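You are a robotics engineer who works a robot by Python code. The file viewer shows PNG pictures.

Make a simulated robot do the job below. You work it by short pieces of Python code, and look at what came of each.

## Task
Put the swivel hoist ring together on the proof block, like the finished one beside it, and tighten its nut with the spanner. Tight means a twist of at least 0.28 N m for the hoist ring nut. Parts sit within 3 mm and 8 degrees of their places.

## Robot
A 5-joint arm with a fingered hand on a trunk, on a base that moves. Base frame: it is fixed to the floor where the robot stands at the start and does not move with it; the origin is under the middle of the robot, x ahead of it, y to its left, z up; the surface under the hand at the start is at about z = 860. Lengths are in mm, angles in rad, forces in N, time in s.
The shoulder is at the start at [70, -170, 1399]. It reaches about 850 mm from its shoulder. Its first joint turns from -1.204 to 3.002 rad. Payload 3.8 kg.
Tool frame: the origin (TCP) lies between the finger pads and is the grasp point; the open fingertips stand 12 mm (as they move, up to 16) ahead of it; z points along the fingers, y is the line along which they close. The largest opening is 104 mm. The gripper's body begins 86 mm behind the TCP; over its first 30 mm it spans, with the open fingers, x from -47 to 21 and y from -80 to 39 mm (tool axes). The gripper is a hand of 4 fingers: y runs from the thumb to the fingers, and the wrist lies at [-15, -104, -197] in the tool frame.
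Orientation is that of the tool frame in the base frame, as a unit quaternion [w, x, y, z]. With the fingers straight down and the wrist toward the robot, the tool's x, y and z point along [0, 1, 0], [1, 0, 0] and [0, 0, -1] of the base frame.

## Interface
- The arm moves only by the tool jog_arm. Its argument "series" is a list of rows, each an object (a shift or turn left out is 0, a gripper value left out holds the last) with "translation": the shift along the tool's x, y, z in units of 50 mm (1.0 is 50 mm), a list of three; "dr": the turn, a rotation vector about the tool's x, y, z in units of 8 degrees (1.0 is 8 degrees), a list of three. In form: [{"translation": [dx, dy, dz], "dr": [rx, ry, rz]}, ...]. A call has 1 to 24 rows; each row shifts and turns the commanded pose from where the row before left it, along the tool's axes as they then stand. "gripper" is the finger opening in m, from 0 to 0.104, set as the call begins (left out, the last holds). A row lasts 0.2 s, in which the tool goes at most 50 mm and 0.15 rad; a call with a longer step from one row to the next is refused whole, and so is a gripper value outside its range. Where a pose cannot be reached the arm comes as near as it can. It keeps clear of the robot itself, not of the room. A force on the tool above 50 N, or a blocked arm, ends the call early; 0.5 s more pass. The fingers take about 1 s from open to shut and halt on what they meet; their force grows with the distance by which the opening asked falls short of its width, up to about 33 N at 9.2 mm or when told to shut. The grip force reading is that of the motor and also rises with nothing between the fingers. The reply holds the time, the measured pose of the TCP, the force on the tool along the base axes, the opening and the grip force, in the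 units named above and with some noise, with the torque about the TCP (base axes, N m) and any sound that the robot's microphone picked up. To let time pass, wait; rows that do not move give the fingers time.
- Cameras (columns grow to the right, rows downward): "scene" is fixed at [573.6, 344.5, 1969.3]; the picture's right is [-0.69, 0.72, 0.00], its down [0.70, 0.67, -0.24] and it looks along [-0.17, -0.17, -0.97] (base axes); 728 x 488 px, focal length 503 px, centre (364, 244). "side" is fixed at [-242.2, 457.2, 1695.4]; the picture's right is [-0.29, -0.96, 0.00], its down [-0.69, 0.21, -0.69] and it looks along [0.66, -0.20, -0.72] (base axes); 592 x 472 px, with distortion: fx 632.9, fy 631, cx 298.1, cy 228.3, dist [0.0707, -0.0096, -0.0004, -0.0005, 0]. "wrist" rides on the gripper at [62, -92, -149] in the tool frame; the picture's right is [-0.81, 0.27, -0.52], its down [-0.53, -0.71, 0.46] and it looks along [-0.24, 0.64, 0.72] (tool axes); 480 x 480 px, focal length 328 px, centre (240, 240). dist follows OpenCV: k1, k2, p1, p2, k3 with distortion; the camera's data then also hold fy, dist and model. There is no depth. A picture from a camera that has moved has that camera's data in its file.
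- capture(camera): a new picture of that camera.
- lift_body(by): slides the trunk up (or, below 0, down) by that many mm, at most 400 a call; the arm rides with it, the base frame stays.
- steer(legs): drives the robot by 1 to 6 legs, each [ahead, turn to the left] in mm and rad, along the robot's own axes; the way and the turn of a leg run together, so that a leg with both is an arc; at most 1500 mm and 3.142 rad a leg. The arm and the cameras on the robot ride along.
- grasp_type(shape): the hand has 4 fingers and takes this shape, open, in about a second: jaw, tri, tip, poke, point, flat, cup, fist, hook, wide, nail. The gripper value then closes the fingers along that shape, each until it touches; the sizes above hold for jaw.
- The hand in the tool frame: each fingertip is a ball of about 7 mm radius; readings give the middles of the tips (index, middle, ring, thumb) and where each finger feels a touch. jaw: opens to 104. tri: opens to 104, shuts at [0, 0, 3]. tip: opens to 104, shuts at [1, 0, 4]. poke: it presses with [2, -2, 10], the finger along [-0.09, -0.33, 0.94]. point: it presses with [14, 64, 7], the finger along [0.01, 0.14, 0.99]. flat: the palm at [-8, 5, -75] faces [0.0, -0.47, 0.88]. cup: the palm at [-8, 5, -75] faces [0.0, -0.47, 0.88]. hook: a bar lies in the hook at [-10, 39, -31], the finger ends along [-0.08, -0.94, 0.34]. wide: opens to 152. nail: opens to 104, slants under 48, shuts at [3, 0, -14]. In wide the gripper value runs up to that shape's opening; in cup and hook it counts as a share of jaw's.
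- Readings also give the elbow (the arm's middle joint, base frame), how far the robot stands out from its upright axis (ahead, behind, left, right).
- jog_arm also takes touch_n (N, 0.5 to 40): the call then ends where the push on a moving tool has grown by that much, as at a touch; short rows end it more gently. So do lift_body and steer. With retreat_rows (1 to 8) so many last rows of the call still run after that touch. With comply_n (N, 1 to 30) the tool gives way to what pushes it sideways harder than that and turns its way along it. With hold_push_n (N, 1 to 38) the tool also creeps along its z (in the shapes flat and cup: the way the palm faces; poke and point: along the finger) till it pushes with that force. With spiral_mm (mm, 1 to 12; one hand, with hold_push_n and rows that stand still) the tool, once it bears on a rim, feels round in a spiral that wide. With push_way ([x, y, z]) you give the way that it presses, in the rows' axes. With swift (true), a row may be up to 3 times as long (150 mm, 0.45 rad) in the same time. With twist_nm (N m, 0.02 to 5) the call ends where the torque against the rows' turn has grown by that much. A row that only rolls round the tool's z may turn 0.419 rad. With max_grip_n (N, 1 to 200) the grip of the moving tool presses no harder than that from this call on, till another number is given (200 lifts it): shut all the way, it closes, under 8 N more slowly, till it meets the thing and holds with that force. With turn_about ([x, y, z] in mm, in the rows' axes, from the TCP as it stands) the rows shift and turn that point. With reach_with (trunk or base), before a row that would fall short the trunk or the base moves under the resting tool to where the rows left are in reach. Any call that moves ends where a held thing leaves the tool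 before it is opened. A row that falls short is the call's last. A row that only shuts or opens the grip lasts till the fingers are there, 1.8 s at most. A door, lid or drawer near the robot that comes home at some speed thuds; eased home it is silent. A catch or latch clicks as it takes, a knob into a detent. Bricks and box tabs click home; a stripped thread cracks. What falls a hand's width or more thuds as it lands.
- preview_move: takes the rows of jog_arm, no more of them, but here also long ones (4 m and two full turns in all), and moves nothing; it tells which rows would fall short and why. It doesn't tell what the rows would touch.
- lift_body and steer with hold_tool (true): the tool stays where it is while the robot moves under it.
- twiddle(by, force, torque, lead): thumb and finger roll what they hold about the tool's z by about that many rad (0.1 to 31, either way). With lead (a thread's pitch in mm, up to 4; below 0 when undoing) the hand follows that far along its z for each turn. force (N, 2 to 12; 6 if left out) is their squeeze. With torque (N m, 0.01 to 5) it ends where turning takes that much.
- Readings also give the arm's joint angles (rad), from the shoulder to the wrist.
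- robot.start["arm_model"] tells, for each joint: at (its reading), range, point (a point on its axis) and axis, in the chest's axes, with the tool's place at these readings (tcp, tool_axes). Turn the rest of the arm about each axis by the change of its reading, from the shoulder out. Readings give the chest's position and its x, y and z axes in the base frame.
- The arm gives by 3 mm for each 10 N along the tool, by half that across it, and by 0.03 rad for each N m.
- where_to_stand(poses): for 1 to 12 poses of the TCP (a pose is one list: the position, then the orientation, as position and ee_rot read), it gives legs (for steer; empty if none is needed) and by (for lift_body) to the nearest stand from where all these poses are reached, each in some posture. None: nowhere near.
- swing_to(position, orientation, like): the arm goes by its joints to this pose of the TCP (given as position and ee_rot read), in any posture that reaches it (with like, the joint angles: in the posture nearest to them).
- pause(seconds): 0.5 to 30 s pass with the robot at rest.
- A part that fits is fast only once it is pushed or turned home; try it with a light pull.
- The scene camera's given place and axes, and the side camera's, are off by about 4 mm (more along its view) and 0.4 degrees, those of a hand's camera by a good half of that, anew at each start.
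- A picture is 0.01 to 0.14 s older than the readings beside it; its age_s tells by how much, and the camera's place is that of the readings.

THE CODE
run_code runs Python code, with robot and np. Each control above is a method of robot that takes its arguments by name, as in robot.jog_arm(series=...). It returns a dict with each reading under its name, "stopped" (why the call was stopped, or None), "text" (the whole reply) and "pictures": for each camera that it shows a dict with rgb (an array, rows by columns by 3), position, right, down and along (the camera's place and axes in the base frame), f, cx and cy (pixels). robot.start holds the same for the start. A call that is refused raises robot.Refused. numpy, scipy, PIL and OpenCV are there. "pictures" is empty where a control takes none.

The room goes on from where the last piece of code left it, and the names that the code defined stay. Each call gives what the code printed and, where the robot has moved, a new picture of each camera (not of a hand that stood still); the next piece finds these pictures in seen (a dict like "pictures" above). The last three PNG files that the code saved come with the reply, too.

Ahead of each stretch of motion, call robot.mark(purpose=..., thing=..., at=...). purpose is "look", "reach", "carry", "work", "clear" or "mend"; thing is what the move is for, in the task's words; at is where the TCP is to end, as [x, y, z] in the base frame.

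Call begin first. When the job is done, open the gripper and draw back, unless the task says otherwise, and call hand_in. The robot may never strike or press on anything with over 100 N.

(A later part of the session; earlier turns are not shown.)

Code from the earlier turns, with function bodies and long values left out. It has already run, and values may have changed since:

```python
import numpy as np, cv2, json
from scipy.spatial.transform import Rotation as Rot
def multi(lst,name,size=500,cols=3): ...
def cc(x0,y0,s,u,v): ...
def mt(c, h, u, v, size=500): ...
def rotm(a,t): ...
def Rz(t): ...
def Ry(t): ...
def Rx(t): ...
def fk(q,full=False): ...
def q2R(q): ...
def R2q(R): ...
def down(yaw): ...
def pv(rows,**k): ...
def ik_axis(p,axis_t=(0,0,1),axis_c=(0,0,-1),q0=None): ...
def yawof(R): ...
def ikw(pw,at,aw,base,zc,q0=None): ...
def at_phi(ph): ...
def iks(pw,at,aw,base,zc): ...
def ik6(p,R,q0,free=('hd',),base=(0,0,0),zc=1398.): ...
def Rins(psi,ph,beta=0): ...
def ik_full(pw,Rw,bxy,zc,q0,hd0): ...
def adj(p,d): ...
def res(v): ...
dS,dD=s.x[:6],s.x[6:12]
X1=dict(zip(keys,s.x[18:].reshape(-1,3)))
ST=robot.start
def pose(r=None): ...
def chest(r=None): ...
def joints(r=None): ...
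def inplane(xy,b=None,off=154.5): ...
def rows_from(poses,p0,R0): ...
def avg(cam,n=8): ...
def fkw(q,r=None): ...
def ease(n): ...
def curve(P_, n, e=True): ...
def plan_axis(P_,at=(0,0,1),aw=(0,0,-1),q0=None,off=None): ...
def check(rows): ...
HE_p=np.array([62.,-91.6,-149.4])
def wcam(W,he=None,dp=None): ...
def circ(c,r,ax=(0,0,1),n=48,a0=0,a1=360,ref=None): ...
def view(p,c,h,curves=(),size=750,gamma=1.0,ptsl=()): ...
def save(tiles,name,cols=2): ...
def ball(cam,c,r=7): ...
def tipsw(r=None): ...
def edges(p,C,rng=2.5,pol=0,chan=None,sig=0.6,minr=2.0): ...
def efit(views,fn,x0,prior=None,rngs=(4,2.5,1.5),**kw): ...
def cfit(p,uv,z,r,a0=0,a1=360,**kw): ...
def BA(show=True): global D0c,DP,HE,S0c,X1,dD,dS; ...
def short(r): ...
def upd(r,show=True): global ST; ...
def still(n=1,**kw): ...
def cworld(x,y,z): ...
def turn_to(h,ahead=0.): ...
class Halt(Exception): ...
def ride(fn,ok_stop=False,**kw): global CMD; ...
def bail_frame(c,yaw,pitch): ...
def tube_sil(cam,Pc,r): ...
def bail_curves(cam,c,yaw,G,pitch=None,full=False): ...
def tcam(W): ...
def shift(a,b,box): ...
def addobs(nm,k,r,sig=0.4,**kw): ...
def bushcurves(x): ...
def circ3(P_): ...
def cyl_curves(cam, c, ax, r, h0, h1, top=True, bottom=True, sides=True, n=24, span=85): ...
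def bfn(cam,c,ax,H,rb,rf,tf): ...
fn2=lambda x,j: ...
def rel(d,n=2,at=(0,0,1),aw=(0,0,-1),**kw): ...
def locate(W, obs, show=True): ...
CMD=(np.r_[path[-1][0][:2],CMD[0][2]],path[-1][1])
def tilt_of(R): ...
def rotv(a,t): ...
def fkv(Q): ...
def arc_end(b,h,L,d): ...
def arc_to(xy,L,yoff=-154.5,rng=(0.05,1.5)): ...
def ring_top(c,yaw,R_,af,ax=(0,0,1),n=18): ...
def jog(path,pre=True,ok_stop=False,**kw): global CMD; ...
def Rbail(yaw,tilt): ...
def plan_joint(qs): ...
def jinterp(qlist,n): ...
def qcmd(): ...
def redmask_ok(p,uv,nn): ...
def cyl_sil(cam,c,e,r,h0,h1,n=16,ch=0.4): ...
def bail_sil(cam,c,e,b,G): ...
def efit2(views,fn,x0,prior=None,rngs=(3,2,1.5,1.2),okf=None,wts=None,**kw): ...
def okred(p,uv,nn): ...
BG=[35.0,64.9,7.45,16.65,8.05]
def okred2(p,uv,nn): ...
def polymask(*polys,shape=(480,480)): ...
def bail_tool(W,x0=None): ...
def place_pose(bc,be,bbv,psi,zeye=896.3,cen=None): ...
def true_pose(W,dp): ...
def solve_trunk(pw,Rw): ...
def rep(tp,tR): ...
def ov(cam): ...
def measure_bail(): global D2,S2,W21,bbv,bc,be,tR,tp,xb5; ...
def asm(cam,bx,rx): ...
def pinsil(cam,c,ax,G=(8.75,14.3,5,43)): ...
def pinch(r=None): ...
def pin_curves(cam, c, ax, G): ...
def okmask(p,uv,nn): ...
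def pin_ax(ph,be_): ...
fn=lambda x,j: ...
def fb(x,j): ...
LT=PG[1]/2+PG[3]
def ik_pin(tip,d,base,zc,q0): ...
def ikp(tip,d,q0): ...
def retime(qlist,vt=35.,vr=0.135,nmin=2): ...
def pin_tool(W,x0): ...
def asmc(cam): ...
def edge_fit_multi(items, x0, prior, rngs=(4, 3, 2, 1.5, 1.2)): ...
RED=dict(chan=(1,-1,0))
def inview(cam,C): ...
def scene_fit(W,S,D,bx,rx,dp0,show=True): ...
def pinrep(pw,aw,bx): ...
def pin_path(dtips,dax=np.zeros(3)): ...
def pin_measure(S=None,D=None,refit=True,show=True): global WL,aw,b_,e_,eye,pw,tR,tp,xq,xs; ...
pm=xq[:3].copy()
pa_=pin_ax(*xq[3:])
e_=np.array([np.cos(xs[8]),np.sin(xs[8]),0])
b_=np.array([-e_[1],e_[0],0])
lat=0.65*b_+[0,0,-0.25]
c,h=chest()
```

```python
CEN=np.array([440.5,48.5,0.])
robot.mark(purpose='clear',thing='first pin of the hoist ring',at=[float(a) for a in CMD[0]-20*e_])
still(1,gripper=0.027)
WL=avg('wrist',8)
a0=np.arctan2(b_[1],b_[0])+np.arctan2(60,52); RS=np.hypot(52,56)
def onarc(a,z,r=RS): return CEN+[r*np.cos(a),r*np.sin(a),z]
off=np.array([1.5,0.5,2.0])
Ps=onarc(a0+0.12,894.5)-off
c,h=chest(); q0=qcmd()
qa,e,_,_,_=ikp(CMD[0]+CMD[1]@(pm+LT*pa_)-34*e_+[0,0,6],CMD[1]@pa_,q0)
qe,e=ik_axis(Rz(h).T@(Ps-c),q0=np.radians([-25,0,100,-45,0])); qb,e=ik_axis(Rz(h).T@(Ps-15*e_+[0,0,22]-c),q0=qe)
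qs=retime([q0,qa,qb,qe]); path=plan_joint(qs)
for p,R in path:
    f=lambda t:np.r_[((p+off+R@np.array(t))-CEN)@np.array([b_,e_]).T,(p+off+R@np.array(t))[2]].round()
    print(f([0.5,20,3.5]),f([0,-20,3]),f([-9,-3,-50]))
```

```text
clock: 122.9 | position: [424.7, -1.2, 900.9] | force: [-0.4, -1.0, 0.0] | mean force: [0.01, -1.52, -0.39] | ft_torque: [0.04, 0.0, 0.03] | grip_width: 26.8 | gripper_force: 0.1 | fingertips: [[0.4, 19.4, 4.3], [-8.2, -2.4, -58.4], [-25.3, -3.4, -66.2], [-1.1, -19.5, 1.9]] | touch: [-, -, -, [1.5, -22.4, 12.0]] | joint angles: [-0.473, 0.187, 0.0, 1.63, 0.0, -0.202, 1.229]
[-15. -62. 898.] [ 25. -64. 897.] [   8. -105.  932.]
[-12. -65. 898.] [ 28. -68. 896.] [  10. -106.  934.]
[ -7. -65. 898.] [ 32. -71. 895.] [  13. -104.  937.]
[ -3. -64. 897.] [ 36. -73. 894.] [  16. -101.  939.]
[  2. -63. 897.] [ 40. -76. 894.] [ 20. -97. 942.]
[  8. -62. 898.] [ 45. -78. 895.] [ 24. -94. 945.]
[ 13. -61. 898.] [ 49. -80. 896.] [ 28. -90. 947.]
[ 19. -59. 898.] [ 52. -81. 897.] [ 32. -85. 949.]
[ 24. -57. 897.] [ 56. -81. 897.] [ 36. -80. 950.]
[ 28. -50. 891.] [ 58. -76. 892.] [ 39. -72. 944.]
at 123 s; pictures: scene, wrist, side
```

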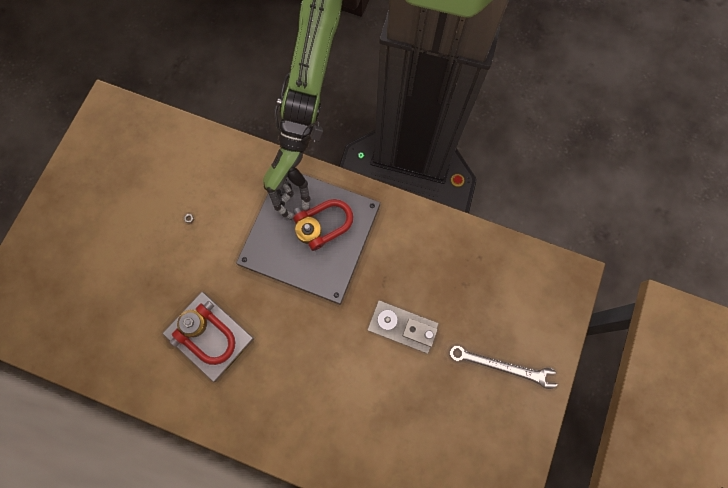

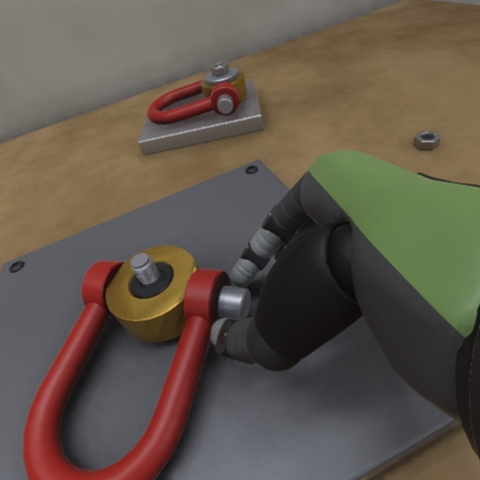

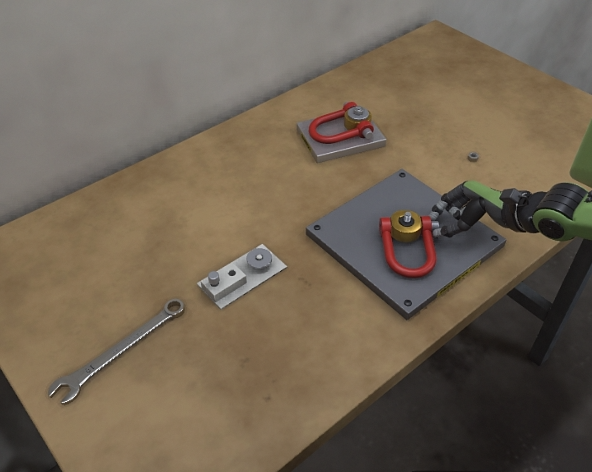

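```python
jog(pin_path([-9*e_+[0,0,1],-22*e_+[0,0,6]]))
robot.mark(purpose='work',thing='bail of the hoist ring, swivelled to bring the second eye round',at=[float(a) for a in onarc(a0-np.radians(168),894)])
q0=qcmd(); Ps=onarc(a0+0.16,895.)-off
qe,e=ik_axis(Rz(h).T@(Ps-c),q0=np.radians([-25,0,100,-45,0])); qb,e=ik_axis(Rz(h).T@(Ps-14*e_+[0,0,22]-c),q0=qe)
qs=retime([q0,0.5*(q0+qb)+np.radians([0,0,2,0,0]),qb,qe]); path=plan_joint(qs)
for p,R in path:
    f=lambda t:np.r_[((p+off+R@np.array(t))-CEN)@np.array([b_,e_]).T,(p+off+R@np.array(t))[2]].round()
    print(f([0.5,8,3.5]),f([0,-8,3]))
angs=a0+0.16-np.radians(np.array([6,14,23,32,41,48]))
p2,qq=plan_axis([onarc(a,895.)-off for a in angs],q0=qe)
jog(path+p2,gripper=0.002)
S7=adj(avg('scene',8),dS); D7=adj(avg('side',8),dD); WL=avg('wrist',6)
save([view(S7,(315,228),45),view(D7,(405,235),50)],'a.png')
```

```text
clock: 123.8 | position: [418.1, -23.5, 906.9] | force: [-0.3, -0.6, 0.8] | ft_torque: [0.01, 0.01, 0.0] | grip_width: 29.1 | gripper_force: 0.1 | fingertips: [[0.1, 20.1, 4.3], [-8.5, -4.1, -49.8], [-24.6, -6.8, -58.2], [0.8, -21.3, 2.4]] | joint angles: [-0.522, 0.243, 0.0, 1.667, 0.0, -0.19, 1.285]
   cmd [417.06 -24.36 903.28] fk [418.84 -23.75 908.28] yaw -16.3
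[ -3. -69. 904.] [ 12. -70. 903.]
[ -1. -66. 905.] [ 15. -68. 904.]
[  3. -64. 905.] [ 18. -67. 904.]
[  7. -63. 906.] [ 22. -67. 904.]
[ 11. -63. 906.] [ 26. -68. 905.]
[ 16. -63. 906.] [ 30. -70. 905.]
[ 21. -64. 906.] [ 35. -72. 905.]
[ 26. -65. 905.] [ 39. -74. 904.]
[ 31. -65. 902.] [ 43. -75. 902.]
[ 34. -60. 891.] [ 46. -70. 892.]
would fall short: row 14, 15, 16 (row 14: the arm would meet the robot's body; short by 8.0 mm and 0.017 rad; no clear posture reaches the last pose from here; it does with the base -100.0 mm ahead and 0.0 to the left; with reach_with the robot looks for a place from which the rows are in reach)
fingertips at the last pose, as now bent (base frame): [[383.0, 66.0, 892.0], [367.0, 47.0, 946.0], [374.0, 31.0, 954.0], [348.0, 45.0, 894.0]]
Traceback (most recent call last):
  File "code74", line 12, in <module>
    jog(path+p2,gripper=0.002)
    ~~~^^^^^^^^^^^^^^^^^^^^^^^
  File "code38", line 5, in jog
    if pre and not check(rows): raise Halt('not in reach')
                                ^^^^^^^^^^^^^^^^^^^^^^^^^^
Halt: not in reach
at 124 s; pictures: scene, wrist, side
```

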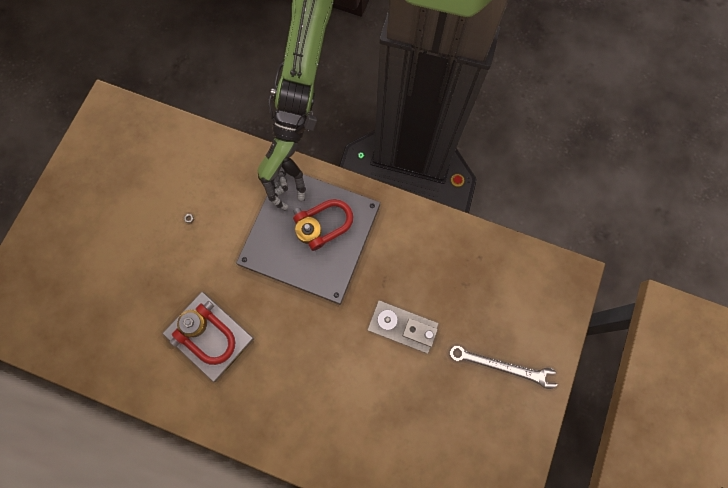

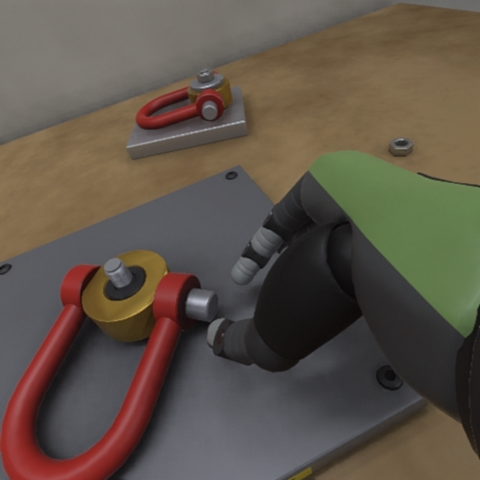

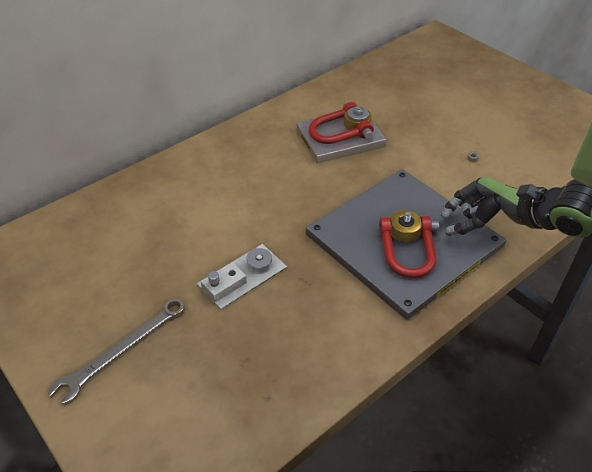

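```python
def plan_lean(P_,leans,q0,side=None):
    c,h=chest(); q=q0; out=[]
    for i,(p,l) in enumerate(zip(P_,leans)):
        s=0 if side is None else side[i]
        ac=np.array([-np.sin(np.radians(l)),np.sin(np.radians(s)),-1.]); ac/=np.linalg.norm(ac)
        q,e=ik_axis(Rz(h).T@(p-c),(0,0,1),ac,q)
        if e>0.3: raise Halt('ik')
        out.append(q)
    return out
q0=qcmd()
angs=a0+0.16-np.radians(np.r_[0,7,16,np.linspace(27,165,13),172,177])
for ln,sd in((0,25),(15,0),(15,20),(25,20),(30,0)):
    P_=[onarc(a,895.)-off for a in angs]; w=np.clip((np.degrees(angs-angs[-1]))/110,0,1)
    qq=plan_lean(P_,ln*w,np.radians([-25,0,100,-45,0]),sd*w)
    rows=rows_from(plan_joint([0.5*(q0+qq[0])]+qq),*CMD); 
    rows=rows_from(plan_joint(list(np.linspace(q0,qq[0],7)[1:])+qq[1:]),*CMD)
    t=robot.preview_move(series=rows)['text']; print(ln,sd,np.degrees(qq[4]).round(),np.degrees(qq[8]).round(),np.degrees(qq[12]).round(),t[:130].split('\n')[0])
```

```text
0 25 [-23.  -0. 105. -52.  40.] [-17.  -6. 100. -49.  24.] [ -7.  -6.  92. -48.   8.] would fall short: row 11, 12, 13, 14, 15, 21 (row 11: the arm would meet the robot's body; short by 11.0 mm and 0.035 rad; another
15 0 [-16.  -3. 104. -66.  -4.] [-10.  -7.  98. -64. -12.] [ -3.  -7.  90. -57. -11.] every row is in reach
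15 20 [-16.  -0. 104. -69.  31.] [-11.  -6.  98. -64.  17.] [ -4.  -6.  90. -56.   5.] every row is in reach
25 20 [-11.  -1. 100. -79.  29.] [ -6.  -5.  95. -73.  17.] [ -2.  -5.  89. -61.   5.] every row is in reach
30 0 [ -8.  -2.  99. -80.  -4.] [ -3.  -7.  92. -76. -10.] [  0.  -6.  88. -64. -10.] every row is in reach
at 124 s; pictures: scene, wrist, side
```

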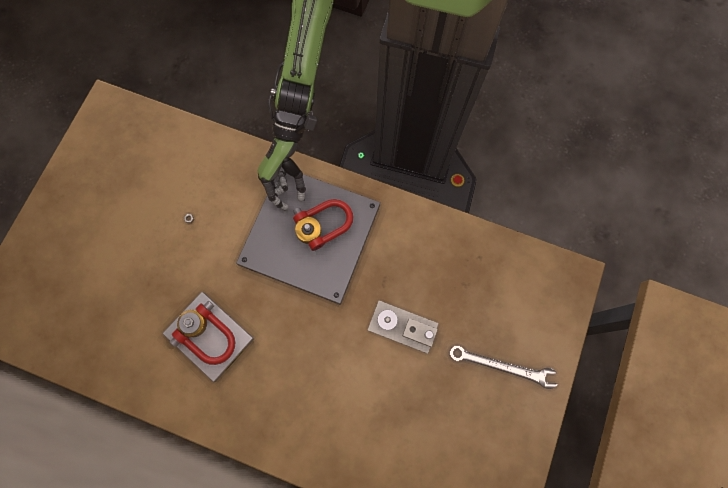

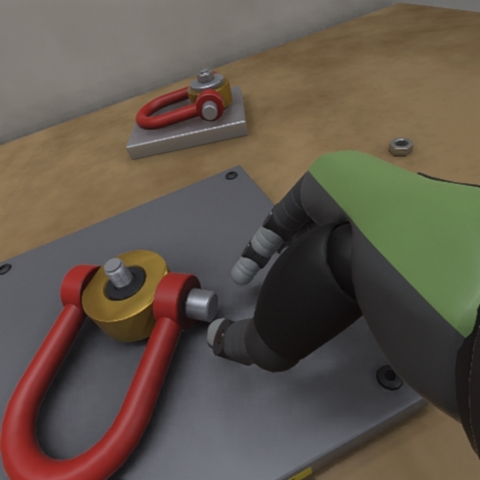

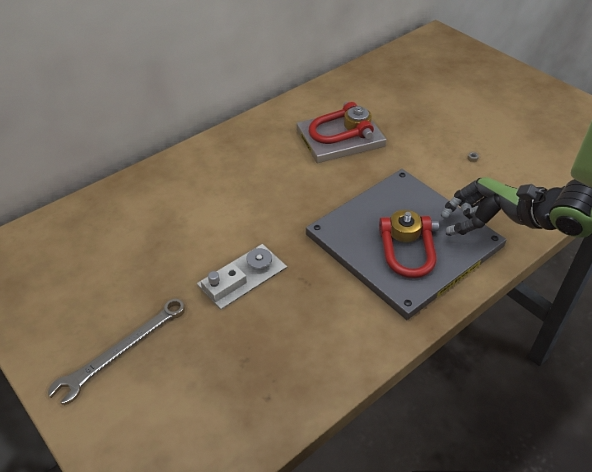

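```python
P_=[onarc(a,895.)-off for a in angs]; w=np.clip((np.degrees(angs-angs[-1]))/110,0,1)
qq=plan_lean(P_,15*w,np.radians([-25,0,100,-45,0]),20*w); ARC=plan_joint(qq)
qa,e,_,_,_=ikp(CMD[0]+CMD[1]@(pm+LT*pa_)-20*e_+15*b_+[0,0,6],CMD[1]@pa_,q0)
qb=plan_lean([P_[0]-16*e_+[0,0,12]],[12],qq[0],[24])[0]
path=plan_joint(retime([q0,qa,qb,qq[0]]))
for p,R in path:
    f=lambda t:np.r_[((p+off+R@np.array(t))-CEN)@np.array([b_,e_]).T,(p+off+R@np.array(t))[2]].round()
    print(f([0.5,8,3.5]),f([0,-8,3]))
if min(((p+off+R@np.array([0.5,8,3.5]))-CEN)@-e_ for p,R in path[:3])<68: raise Halt('berth')
jog(path+ARC[1:7],gripper=0.002)
S7=adj(avg('scene',8),dS); D7=adj(avg('side',8),dD); WL=avg('wrist',6)
save([view(S7,(315,228),45),view(D7,(405,235),50)],'a.png')
```

```text
[ -2. -79. 898.] [ 14. -79. 899.]
[ -2. -79. 891.] [ 14. -79. 892.]
[  0. -78. 885.] [ 16. -78. 887.]
[  5. -77. 882.] [ 21. -77. 885.]
[ 12. -76. 882.] [ 28. -76. 887.]
[ 21. -73. 885.] [ 36. -74. 891.]
[ 30. -70. 889.] [ 45. -71. 895.]
[ 34. -63. 889.] [ 49. -66. 895.]
clock: 127.2 | position: [365.5, 69.4, 896.9] | force: [-11.7, -1.2, 6.7] | ft_torque: [-0.28, -0.31, -0.09] | grip_width: 0.0 | gripper_force: 9.7 | fingertips: [[1.7, 0.4, 3.4], [-8.8, -3.9, -47.2], [-24.9, -7.2, -56.9], [-1.2, -9.6, 3.8]] | touch: [[4.2, 3.3, 2.9], [-14.5, 39.1, -31.2], [-34.5, 26.4, -31.3], -] | joint angles: [-0.236, -0.052, 0.0, 1.785, 0.0, -1.21, 0.449]
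   cmd [366.39  71.84 893.  ] fk [363.08  69.08 895.  ] yaw 7.2
at 129 s; pictures: scene, wrist, side, a.png
```

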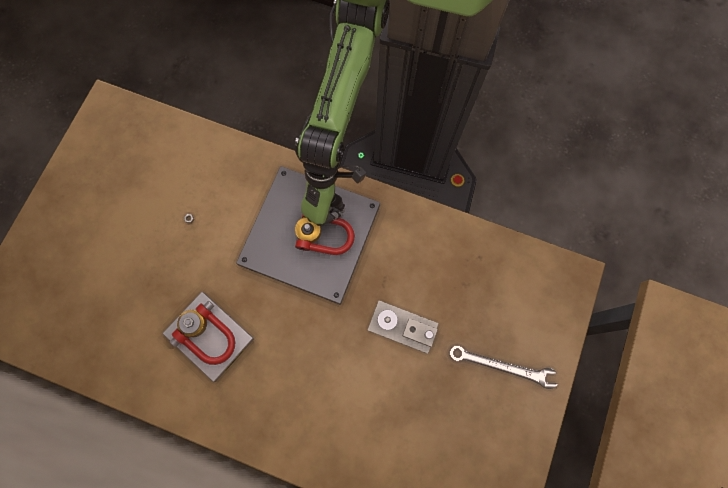

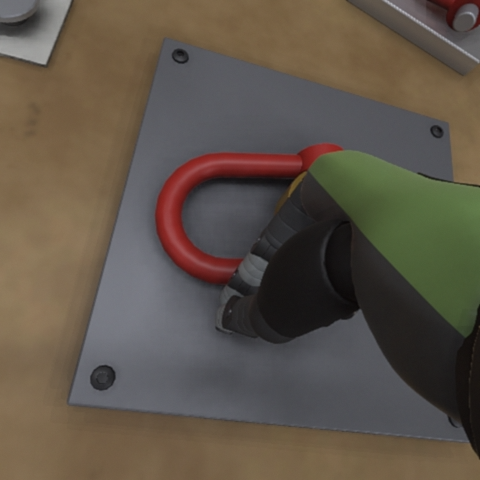

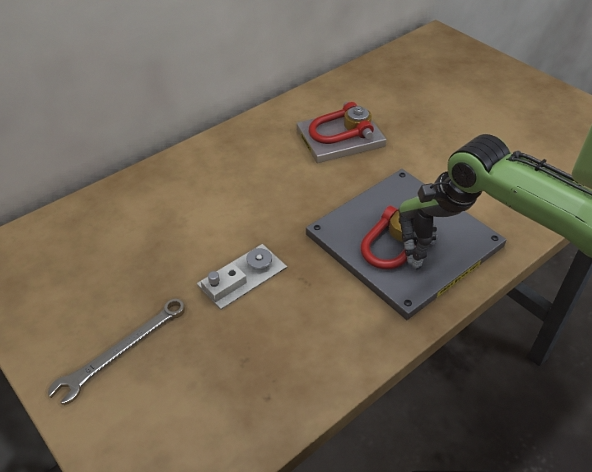

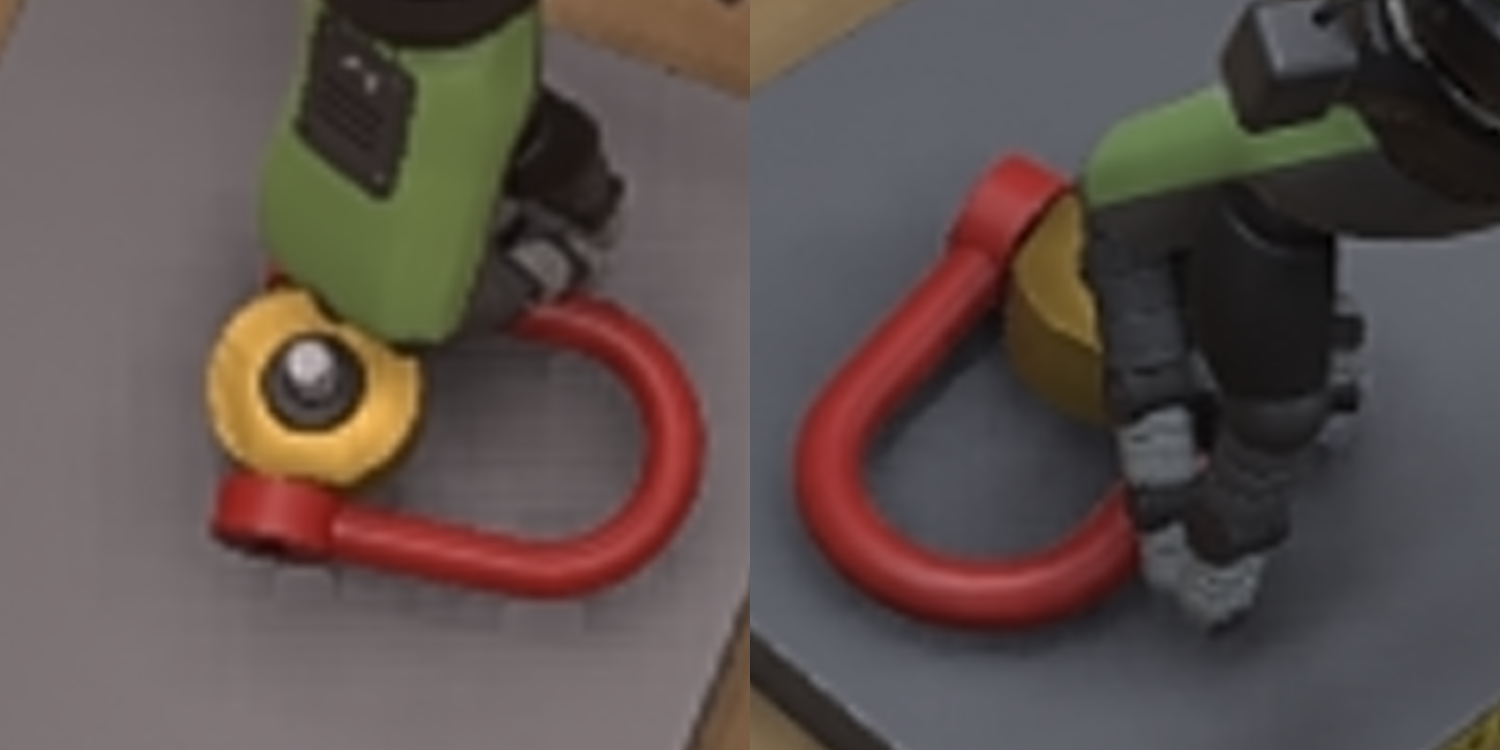

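```python
def fit_bail_fixed(S,D,x0,W=None):
    vs=[S,D]+([] if W is None else [W])
    def fb(x,j):
        c,e1,b=bail_frame([x[0],x[1],896.5],x[2],np.arcsin(.094)); return bail_sil(vs[j],c,e1,b,BG)
    x,e,E=efit2(vs,fb,x0,prior=[3,3,.2],okf=okred2,chan=(1,-1,0),rngs=(4,3,2,1.5,1)); print('bail',x[:2],np.degrees(x[2]),round(e,2)); return x,fb
x,fb=fit_bail_fixed(S7,D7,[441,49,np.radians(37)])
def clear_asm(P_,psi_,cen=CEN):
    e1=np.array([np.cos(psi_),np.sin(psi_),0]); b1=np.array([-e1[1],e1[0],0]); d=P_-cen-[0,0,896.5]; ee,bb_,zz=d@e1,d@b1,d[2]; rr=np.hypot(bb_,zz)
    def box(a,b): return np.hypot(max(a,0),max(b,0))+min(max(a,b),0)
    return dict(eye=box(abs(abs(ee)-35)-8,rr-16.7),pin=box(abs(ee+50.5)-7.5,rr-9),ring=box(np.hypot(ee,bb_)-28,zz-13),stud=box(np.hypot(ee,bb_)-6,zz-31))
tp,tR=pose()
for t_ in ST['touch'][:3]: print((tp+tR@np.array(t_)).round(),{k:round(v,1) for k,v in clear_asm(tp+tR@np.array(t_),x[2]).items()})
KN=[np.array([-10,34,-38.]),np.array([-28,24,-38.])]
print([round(min(clear_asm(tp+tR@k,x[2]).values())-9,1) for k in KN])
rest=angs[6:]; 
for ln in (15,10,6):
    an=np.r_[rest[0],rest[0],rest]; P_=[onarc(a,895.5,RS+3)-off for a in an]; w=np.clip((np.degrees(an-an[-1]))/110,0,1)
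    sd=np.r_[10,2,-3*np.ones(len(an)-2)]*w
    qq=plan_lean(P_,ln*w,joints(),sd); pth=plan_joint(qq)
    print(ln,[[round(min(clear_asm(p+off+R@k,x[2]+a-rest[0]).values())-9) for k in KN] for (p,R),a in zip(pth,an)][:8],robot.preview_move(series=rows_from(pth,*CMD))['text'][:100].split('\n')[0])
```

```text
bail [443.6   45.34] 33.84296668144925 0.21
[367.  74. 894.] {'eye': np.float64(45.7), 'pin': np.float64(53.3), 'ring': np.float64(49.6), 'stud': np.float64(71.6)}
[414.  55. 909.] {'eye': np.float64(11.1), 'pin': np.float64(28.6), 'ring': np.float64(-0.1), 'stud': np.float64(21.3)}
[403.  34. 910.] {'eye': np.float64(-0.7), 'pin': np.float64(7.9), 'ring': np.float64(12.2), 'stud': np.float64(34.2)}
[np.float64(0.2), np.float64(-0.5)]
15 [[8, 5], [17, 9], [24, 12], [33, 17], [42, 24], [49, 31], [56, 38], [62, 45]] every row is in reach
10 [[11, 7], [20, 12], [26, 15], [34, 19], [42, 25], [49, 31], [56, 38], [61, 44]] every row is in reach
6 [[13, 10], [22, 14], [28, 17], [35, 21], [42, 26], [49, 31], [55, 38], [61, 44]] every row is in reach
at 131 s; pictures: scene, wrist, side
```

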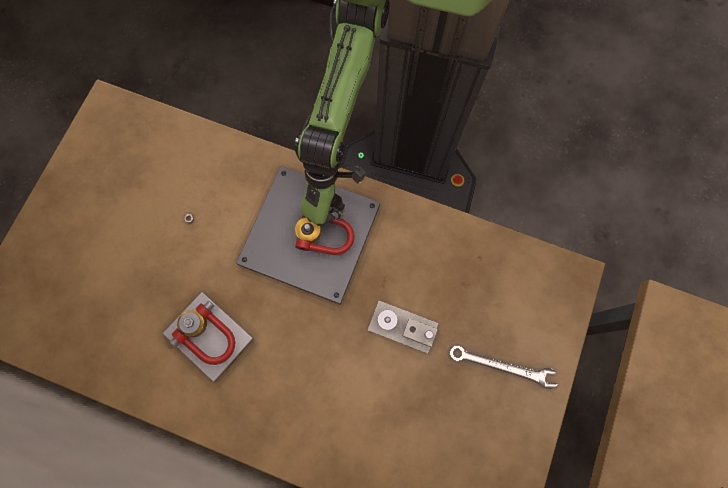

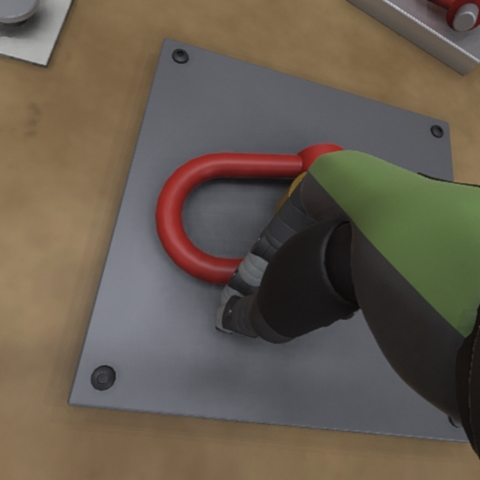

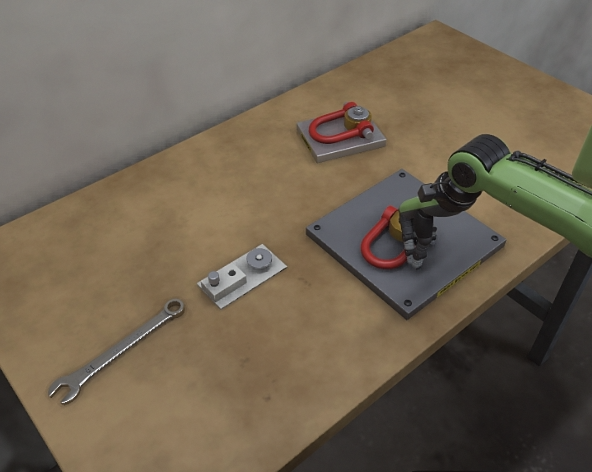

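```python
an=np.r_[rest[0],rest[0],rest[0]-np.radians([4,12]),rest[0]-np.radians(np.linspace(22,128,11)),rest[0]-np.radians([134,137])]
P_=[onarc(a,895.0,RS+3)-off for a in an]; w=np.clip((np.degrees(an-an[-1]))/110,0,1)
sd=np.r_[10,2,-3*np.ones(len(an)-2)]*w
qq=plan_lean(P_,10*w,joints(),sd); pth=plan_joint(qq)
def tipz(path): return min(min((p+off+R@np.array(t))[2] for t in([0.5,8,3.5],[0,-8,3])) for p,R in path)
print(tipz(pth))
jog(pth)
S7=adj(avg('scene',12),dS); D7=adj(avg('side',12),dD); WL=avg('wrist',6)
save([view(S7,(300,245),45),view(D7,(405,205),50)],'a.png')
```

```text
890.125810439793
Traceback (most recent call last):
  File "code78", line 8, in <module>
    jog(pth)
    ~~~^^^^^
  File "code38", line 6, in jog
    r=upd(robot.jog_arm(series=rows,**kw)); CMD=path[-1]
          ~~~~~~~~~~~~~^^^^^^^^^^^^^^^^^^
Refused: row 1 steps farther than a row can; nothing moved
at 133 s; pictures: scene, wrist, side
```

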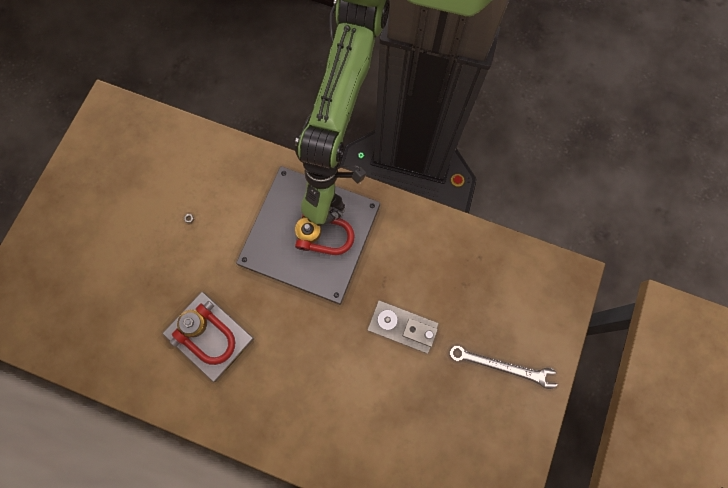

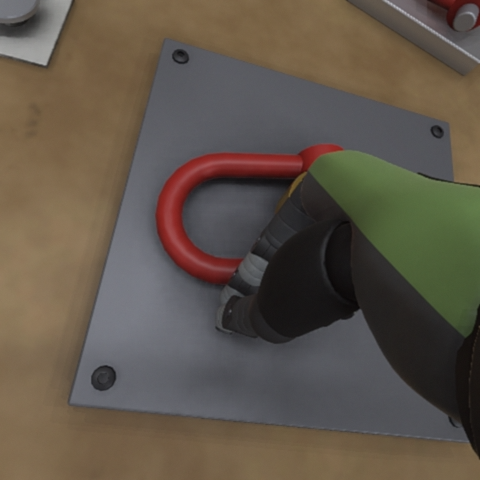

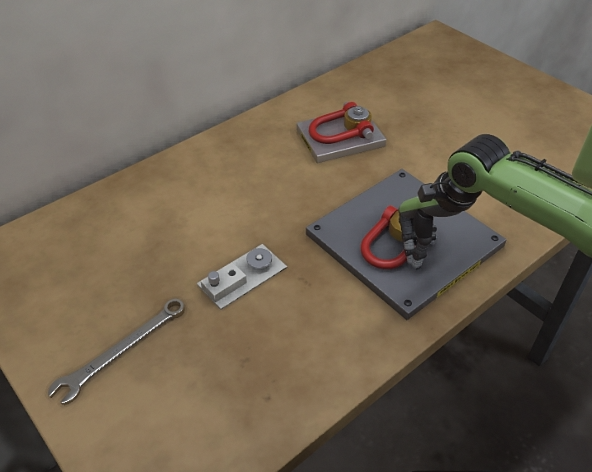

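```python
def dens_q(qs,q0=None,vt=45.,vr=0.135):
    q0=qcmd() if q0 is None else q0; out=[]
    for q in qs:
        (pa,Ra),(pb,Rb)=fk(q0),fk(q); n=int(np.ceil(max(np.linalg.norm(pb-pa)/vt,np.linalg.norm(Rot.from_matrix(Ra.T@Rb).as_rotvec())/vr,1e-6)))
        out+=[q0+(q-q0)*(i+1)/n for i in range(n)]; q0=q
    return out
pth=plan_joint(dens_q(qq)); print(len(pth),tipz(pth))
jog(pth)
S7=adj(avg('scene',12),dS); D7=adj(avg('side',12),dD); WL=avg('wrist',6)
save([view(S7,(300,245),45),view(D7,(405,205),50)],'a.png')
```

```text
21 889.1299320387533
clock: 140.0 | position: [514.8, 82.7, 896.9] | force: [0.2, 2.6, -0.2] | ft_torque: [0.03, -0.01, 0.01] | grip_width: 0.0 | gripper_force: 9.2 | fingertips: [[2.5, 2.6, 3.7], [-8.8, -3.9, -47.2], [-25.0, -6.8, -57.0], [-0.2, -6.9, 4.1]] | joint angles: [0.014, 0.033, 0.0, 1.484, 0.0, -0.857, 0.063]
   cmd [511.08  81.34 893.  ] fk [514.5   80.87 895.68] yaw 25.5
at 142 s; pictures: scene, wrist, side, a.png
```

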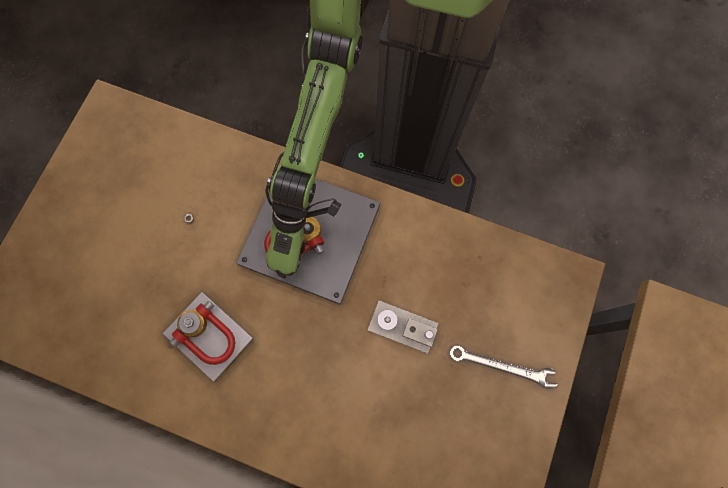

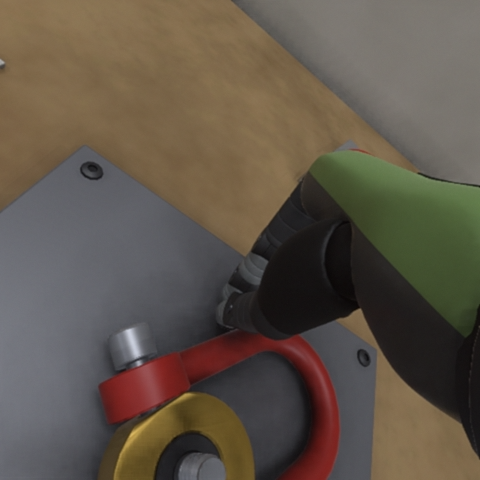

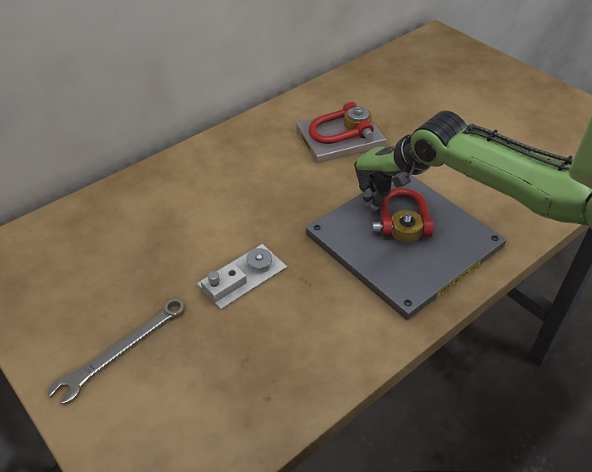

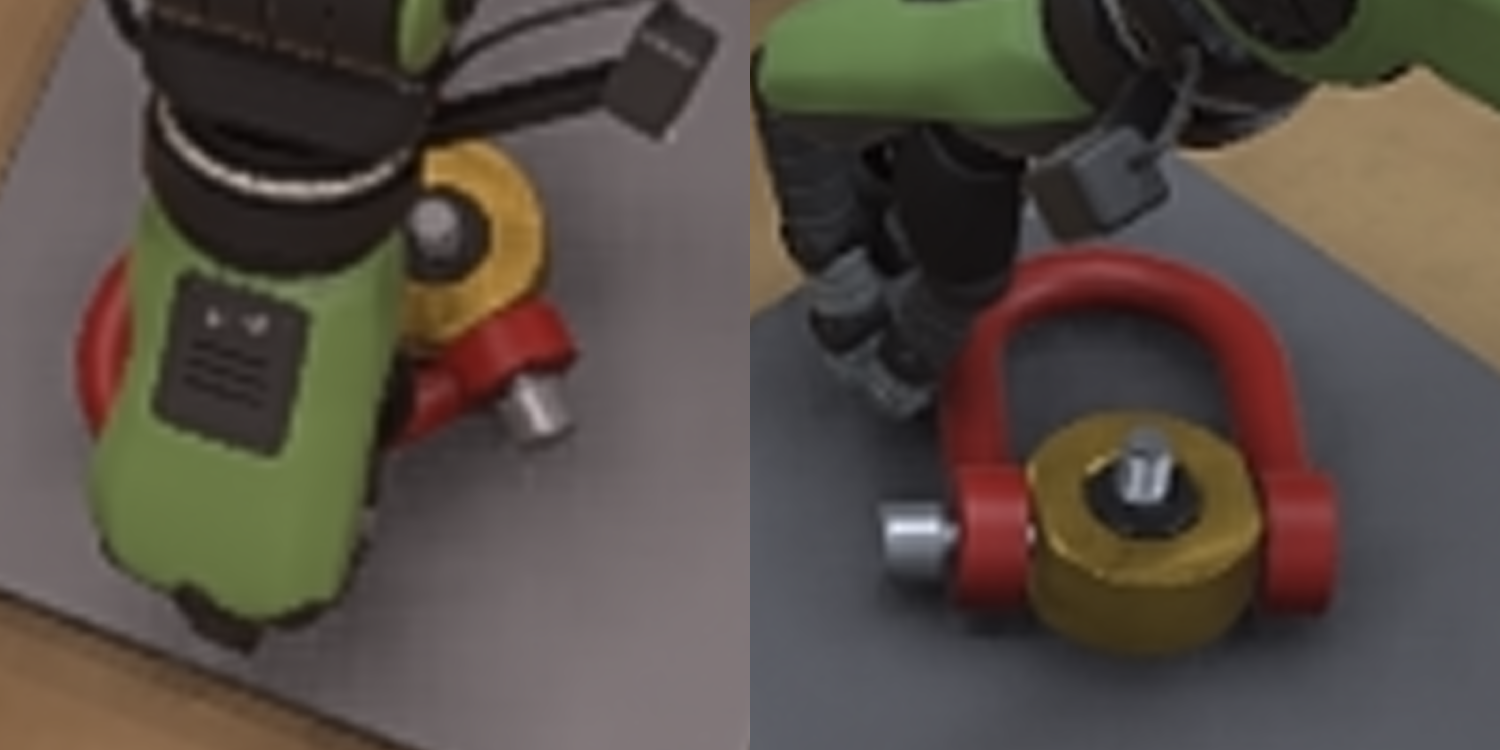

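```python
MC=polymask([(480,120),(310,150),(232,268),(214,292),(212,328),(262,345),(290,345),(330,330),(365,322),(480,480)])
def state_fit(W,S,D,bx,rx,mask,maskS=None,maskD=None,show=True,rngs=(5,4,3,2,1.5,1.2),pb=3,pr=.15):
    W=dict(W,mask=mask); c0_=wcam(W); marks=[k for k in('b1','b2','b3','b4') if inview(c0_,circ(X1[k],6.3))]
    def okm(cam,e,nn):
        m=cam.get('mask'); 
        return np.ones(len(e),bool) if m is None else m[np.clip(e[:,1].astype(int),0,m.shape[0]-1),np.clip(e[:,0].astype(int),0,m.shape[1]-1)]==0
    FX=[dict(cam,mask=m) for cam,m in((S,maskS),(D,maskD)) if cam is not None]
    def items(x):
        cw=wcam(W,dp=x[:6]); c,e1,b=bail_frame([x[6],x[7],x[9]],x[8],np.arcsin((x[9]-879.6-7.45)/100)); rc=np.array([x[10],x[11],x[13]])
        it=[(cw,bail_sil(cw,c,e1,b,BG),RED,okred2,1.0),(cw,[circ(X1[k],6.3,n=20) for k in marks]+[circ(X1['studtop'],4.9,n=20)],{},okm,1.0),(cw,ring_top(rc,x[12],27.85,25.5),dict(chan=(0,1,-1)),okm,0.8)]
        for cam in FX: it+=[(cam,bail_sil(cam,c,e1,b,BG),RED,okred2,0.8),(cam,ring_top(rc,x[12],27.85,25.5),dict(chan=(0,1,-1)),okm,0.6)]
        return it
    m0=np.r_[np.zeros(6),bx,rx]; sg=np.r_[1.5,1.5,1.5,.004,.004,.004,pb,pb,pr,.3,.7,.7,pr,.4]
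    x,e,E=edge_fit_multi(items,m0,lambda y:(y-m0)/sg,rngs=rngs)
    e1=np.array([np.cos(x[8]),np.sin(x[8])]); b1=np.array([-e1[1],e1[0]]); d=x[6:8]-x[10:12]
    print('dp',x[:3],'bail',x[6:8],np.degrees(x[8]).round(2),x[9].round(1),'ring',x[10:12],np.degrees(x[12]).round(2),x[13].round(1),'rms %.2f'%e,marks,'| bail-ring: e %.2f b %.2f yaw %.2f'%(d@e1,d@b1,np.degrees(x[8]-x[12])))
    return x,items(x),E
WL=avg('wrist',10)
x,fb=fit_bail_fixed(S7,D7,[440,48,np.radians(-104)])
mS=polymask([(255,190),(303,190),(305,280),(262,280)],shape=(488,728))
xs2,it,E=state_fit(WL,S7,D7,[*x[:3],896.5],[440.3,48.2,x[2]+np.radians(6),908.8],MC,mS)
save([view(it[0][0],(215,385),130,it[0][1]+it[1][1]+it[2][1],gamma=0.7,size=900),view(D7,(405,220),38,it[5][1]+it[6][1],size=900)],'a.png')
```

```text
bail [438.35  47.59] -108.96961589751915 0.35
dp [ 0.07 -0.48 -2.22] bail [437.51  47.78] -108.86 896.8 ring [440.11  46.76] -100.83 907.9 rms 0.38 ['b3', 'b4'] | bail-ring: e -0.12 b -2.79 yaw -8.04
at 144 s; pictures: a.png
```

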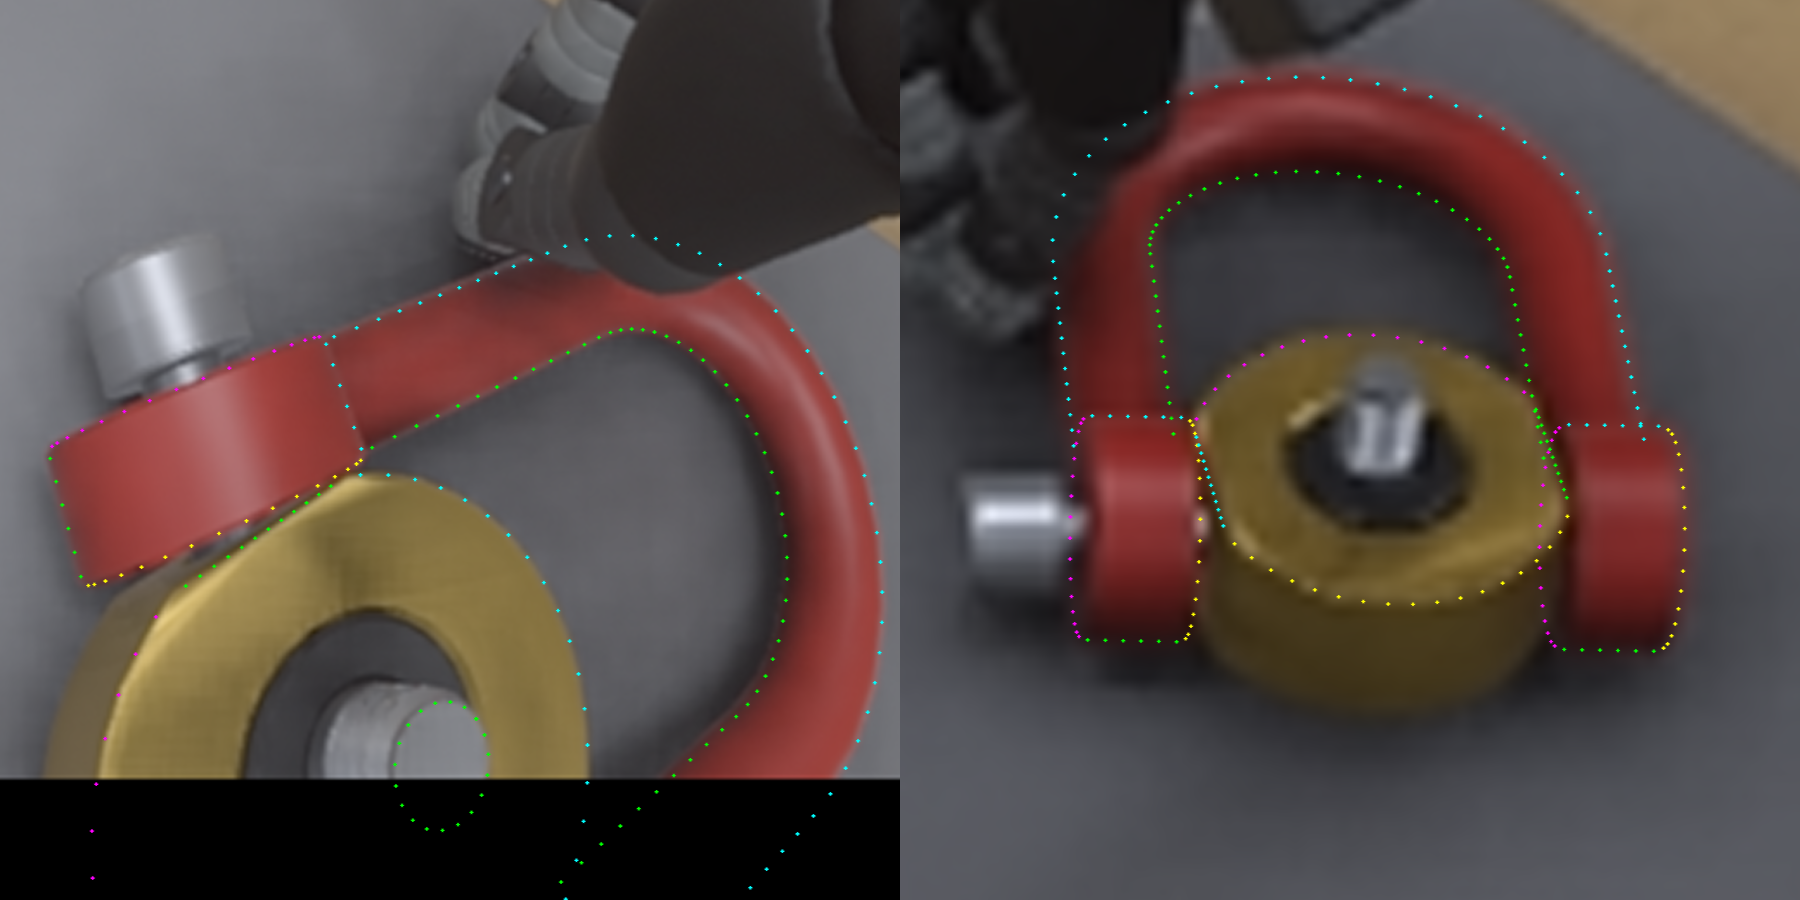

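```python
ps=xs2[8]; e1=np.array([np.cos(ps),np.sin(ps),0]); b1=np.array([-e1[1],e1[0],0]); C0=np.array([440.2,47.6,0])
tp,tR=true_pose(WL,xs2[:6]); off=tp-CMD[0]; print(off)
TH=np.array([-0.3,-7,4.0])
def thumb_at(b,e,z=896.8): return C0+b*b1+e*e1+[0,0,z]-tR@TH-off
print(((tp+tR@TH)-C0)@np.array([b1,e1]).T,(tp+tR@TH)[2])
robot.mark(purpose='mend',thing='first pin of the hoist ring',at=[float(a) for a in thumb_at(0,-64)+off])
P_=curve([CMD[0],thumb_at(45,-85,898),thumb_at(-8,-95),thumb_at(-5,-74)],6)
path,qs=plan_axis(P_); print([((p+off+R@TH-C0)@np.array([b1,e1]).T).round().tolist() for p,R in path])
jog(path)
WL=avg('wrist',6); D7=adj(avg('side',12),dD); S7=adj(avg('scene',12),dS)
save([view(WL,(240,340),90,gamma=0.7),view(D7,(385,225),38)],'a.png')
```

```text
[3.79 0.88 1.68]
[ 54.68 -51.77] 890.7015425279371
[[51.0, -60.0], [42.0, -71.0], [29.0, -80.0], [13.0, -84.0], [-1.0, -82.0], [-4.0, -73.0]]
clock: 146.0 | position: [464.0, 122.3, 901.3] | force: [-0.3, 0.2, 0.1] | ft_torque: [0.0, 0.03, 0.02] | grip_width: 0.0 | gripper_force: 9.2 | fingertips: [[2.5, 2.6, 3.7], [-8.5, -4.2, -47.0], [-24.6, -7.1, -54.9], [-0.8, -8.3, 4.0]] | joint angles: [-0.056, -0.086, 0.0, 1.573, 0.0, -0.88, -0.148]
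   cmd [461.79 121.66 899.1 ] fk [463.62 122.59 901.77] yaw 34.9
at 148 s; pictures: scene, wrist, side, a.png
```

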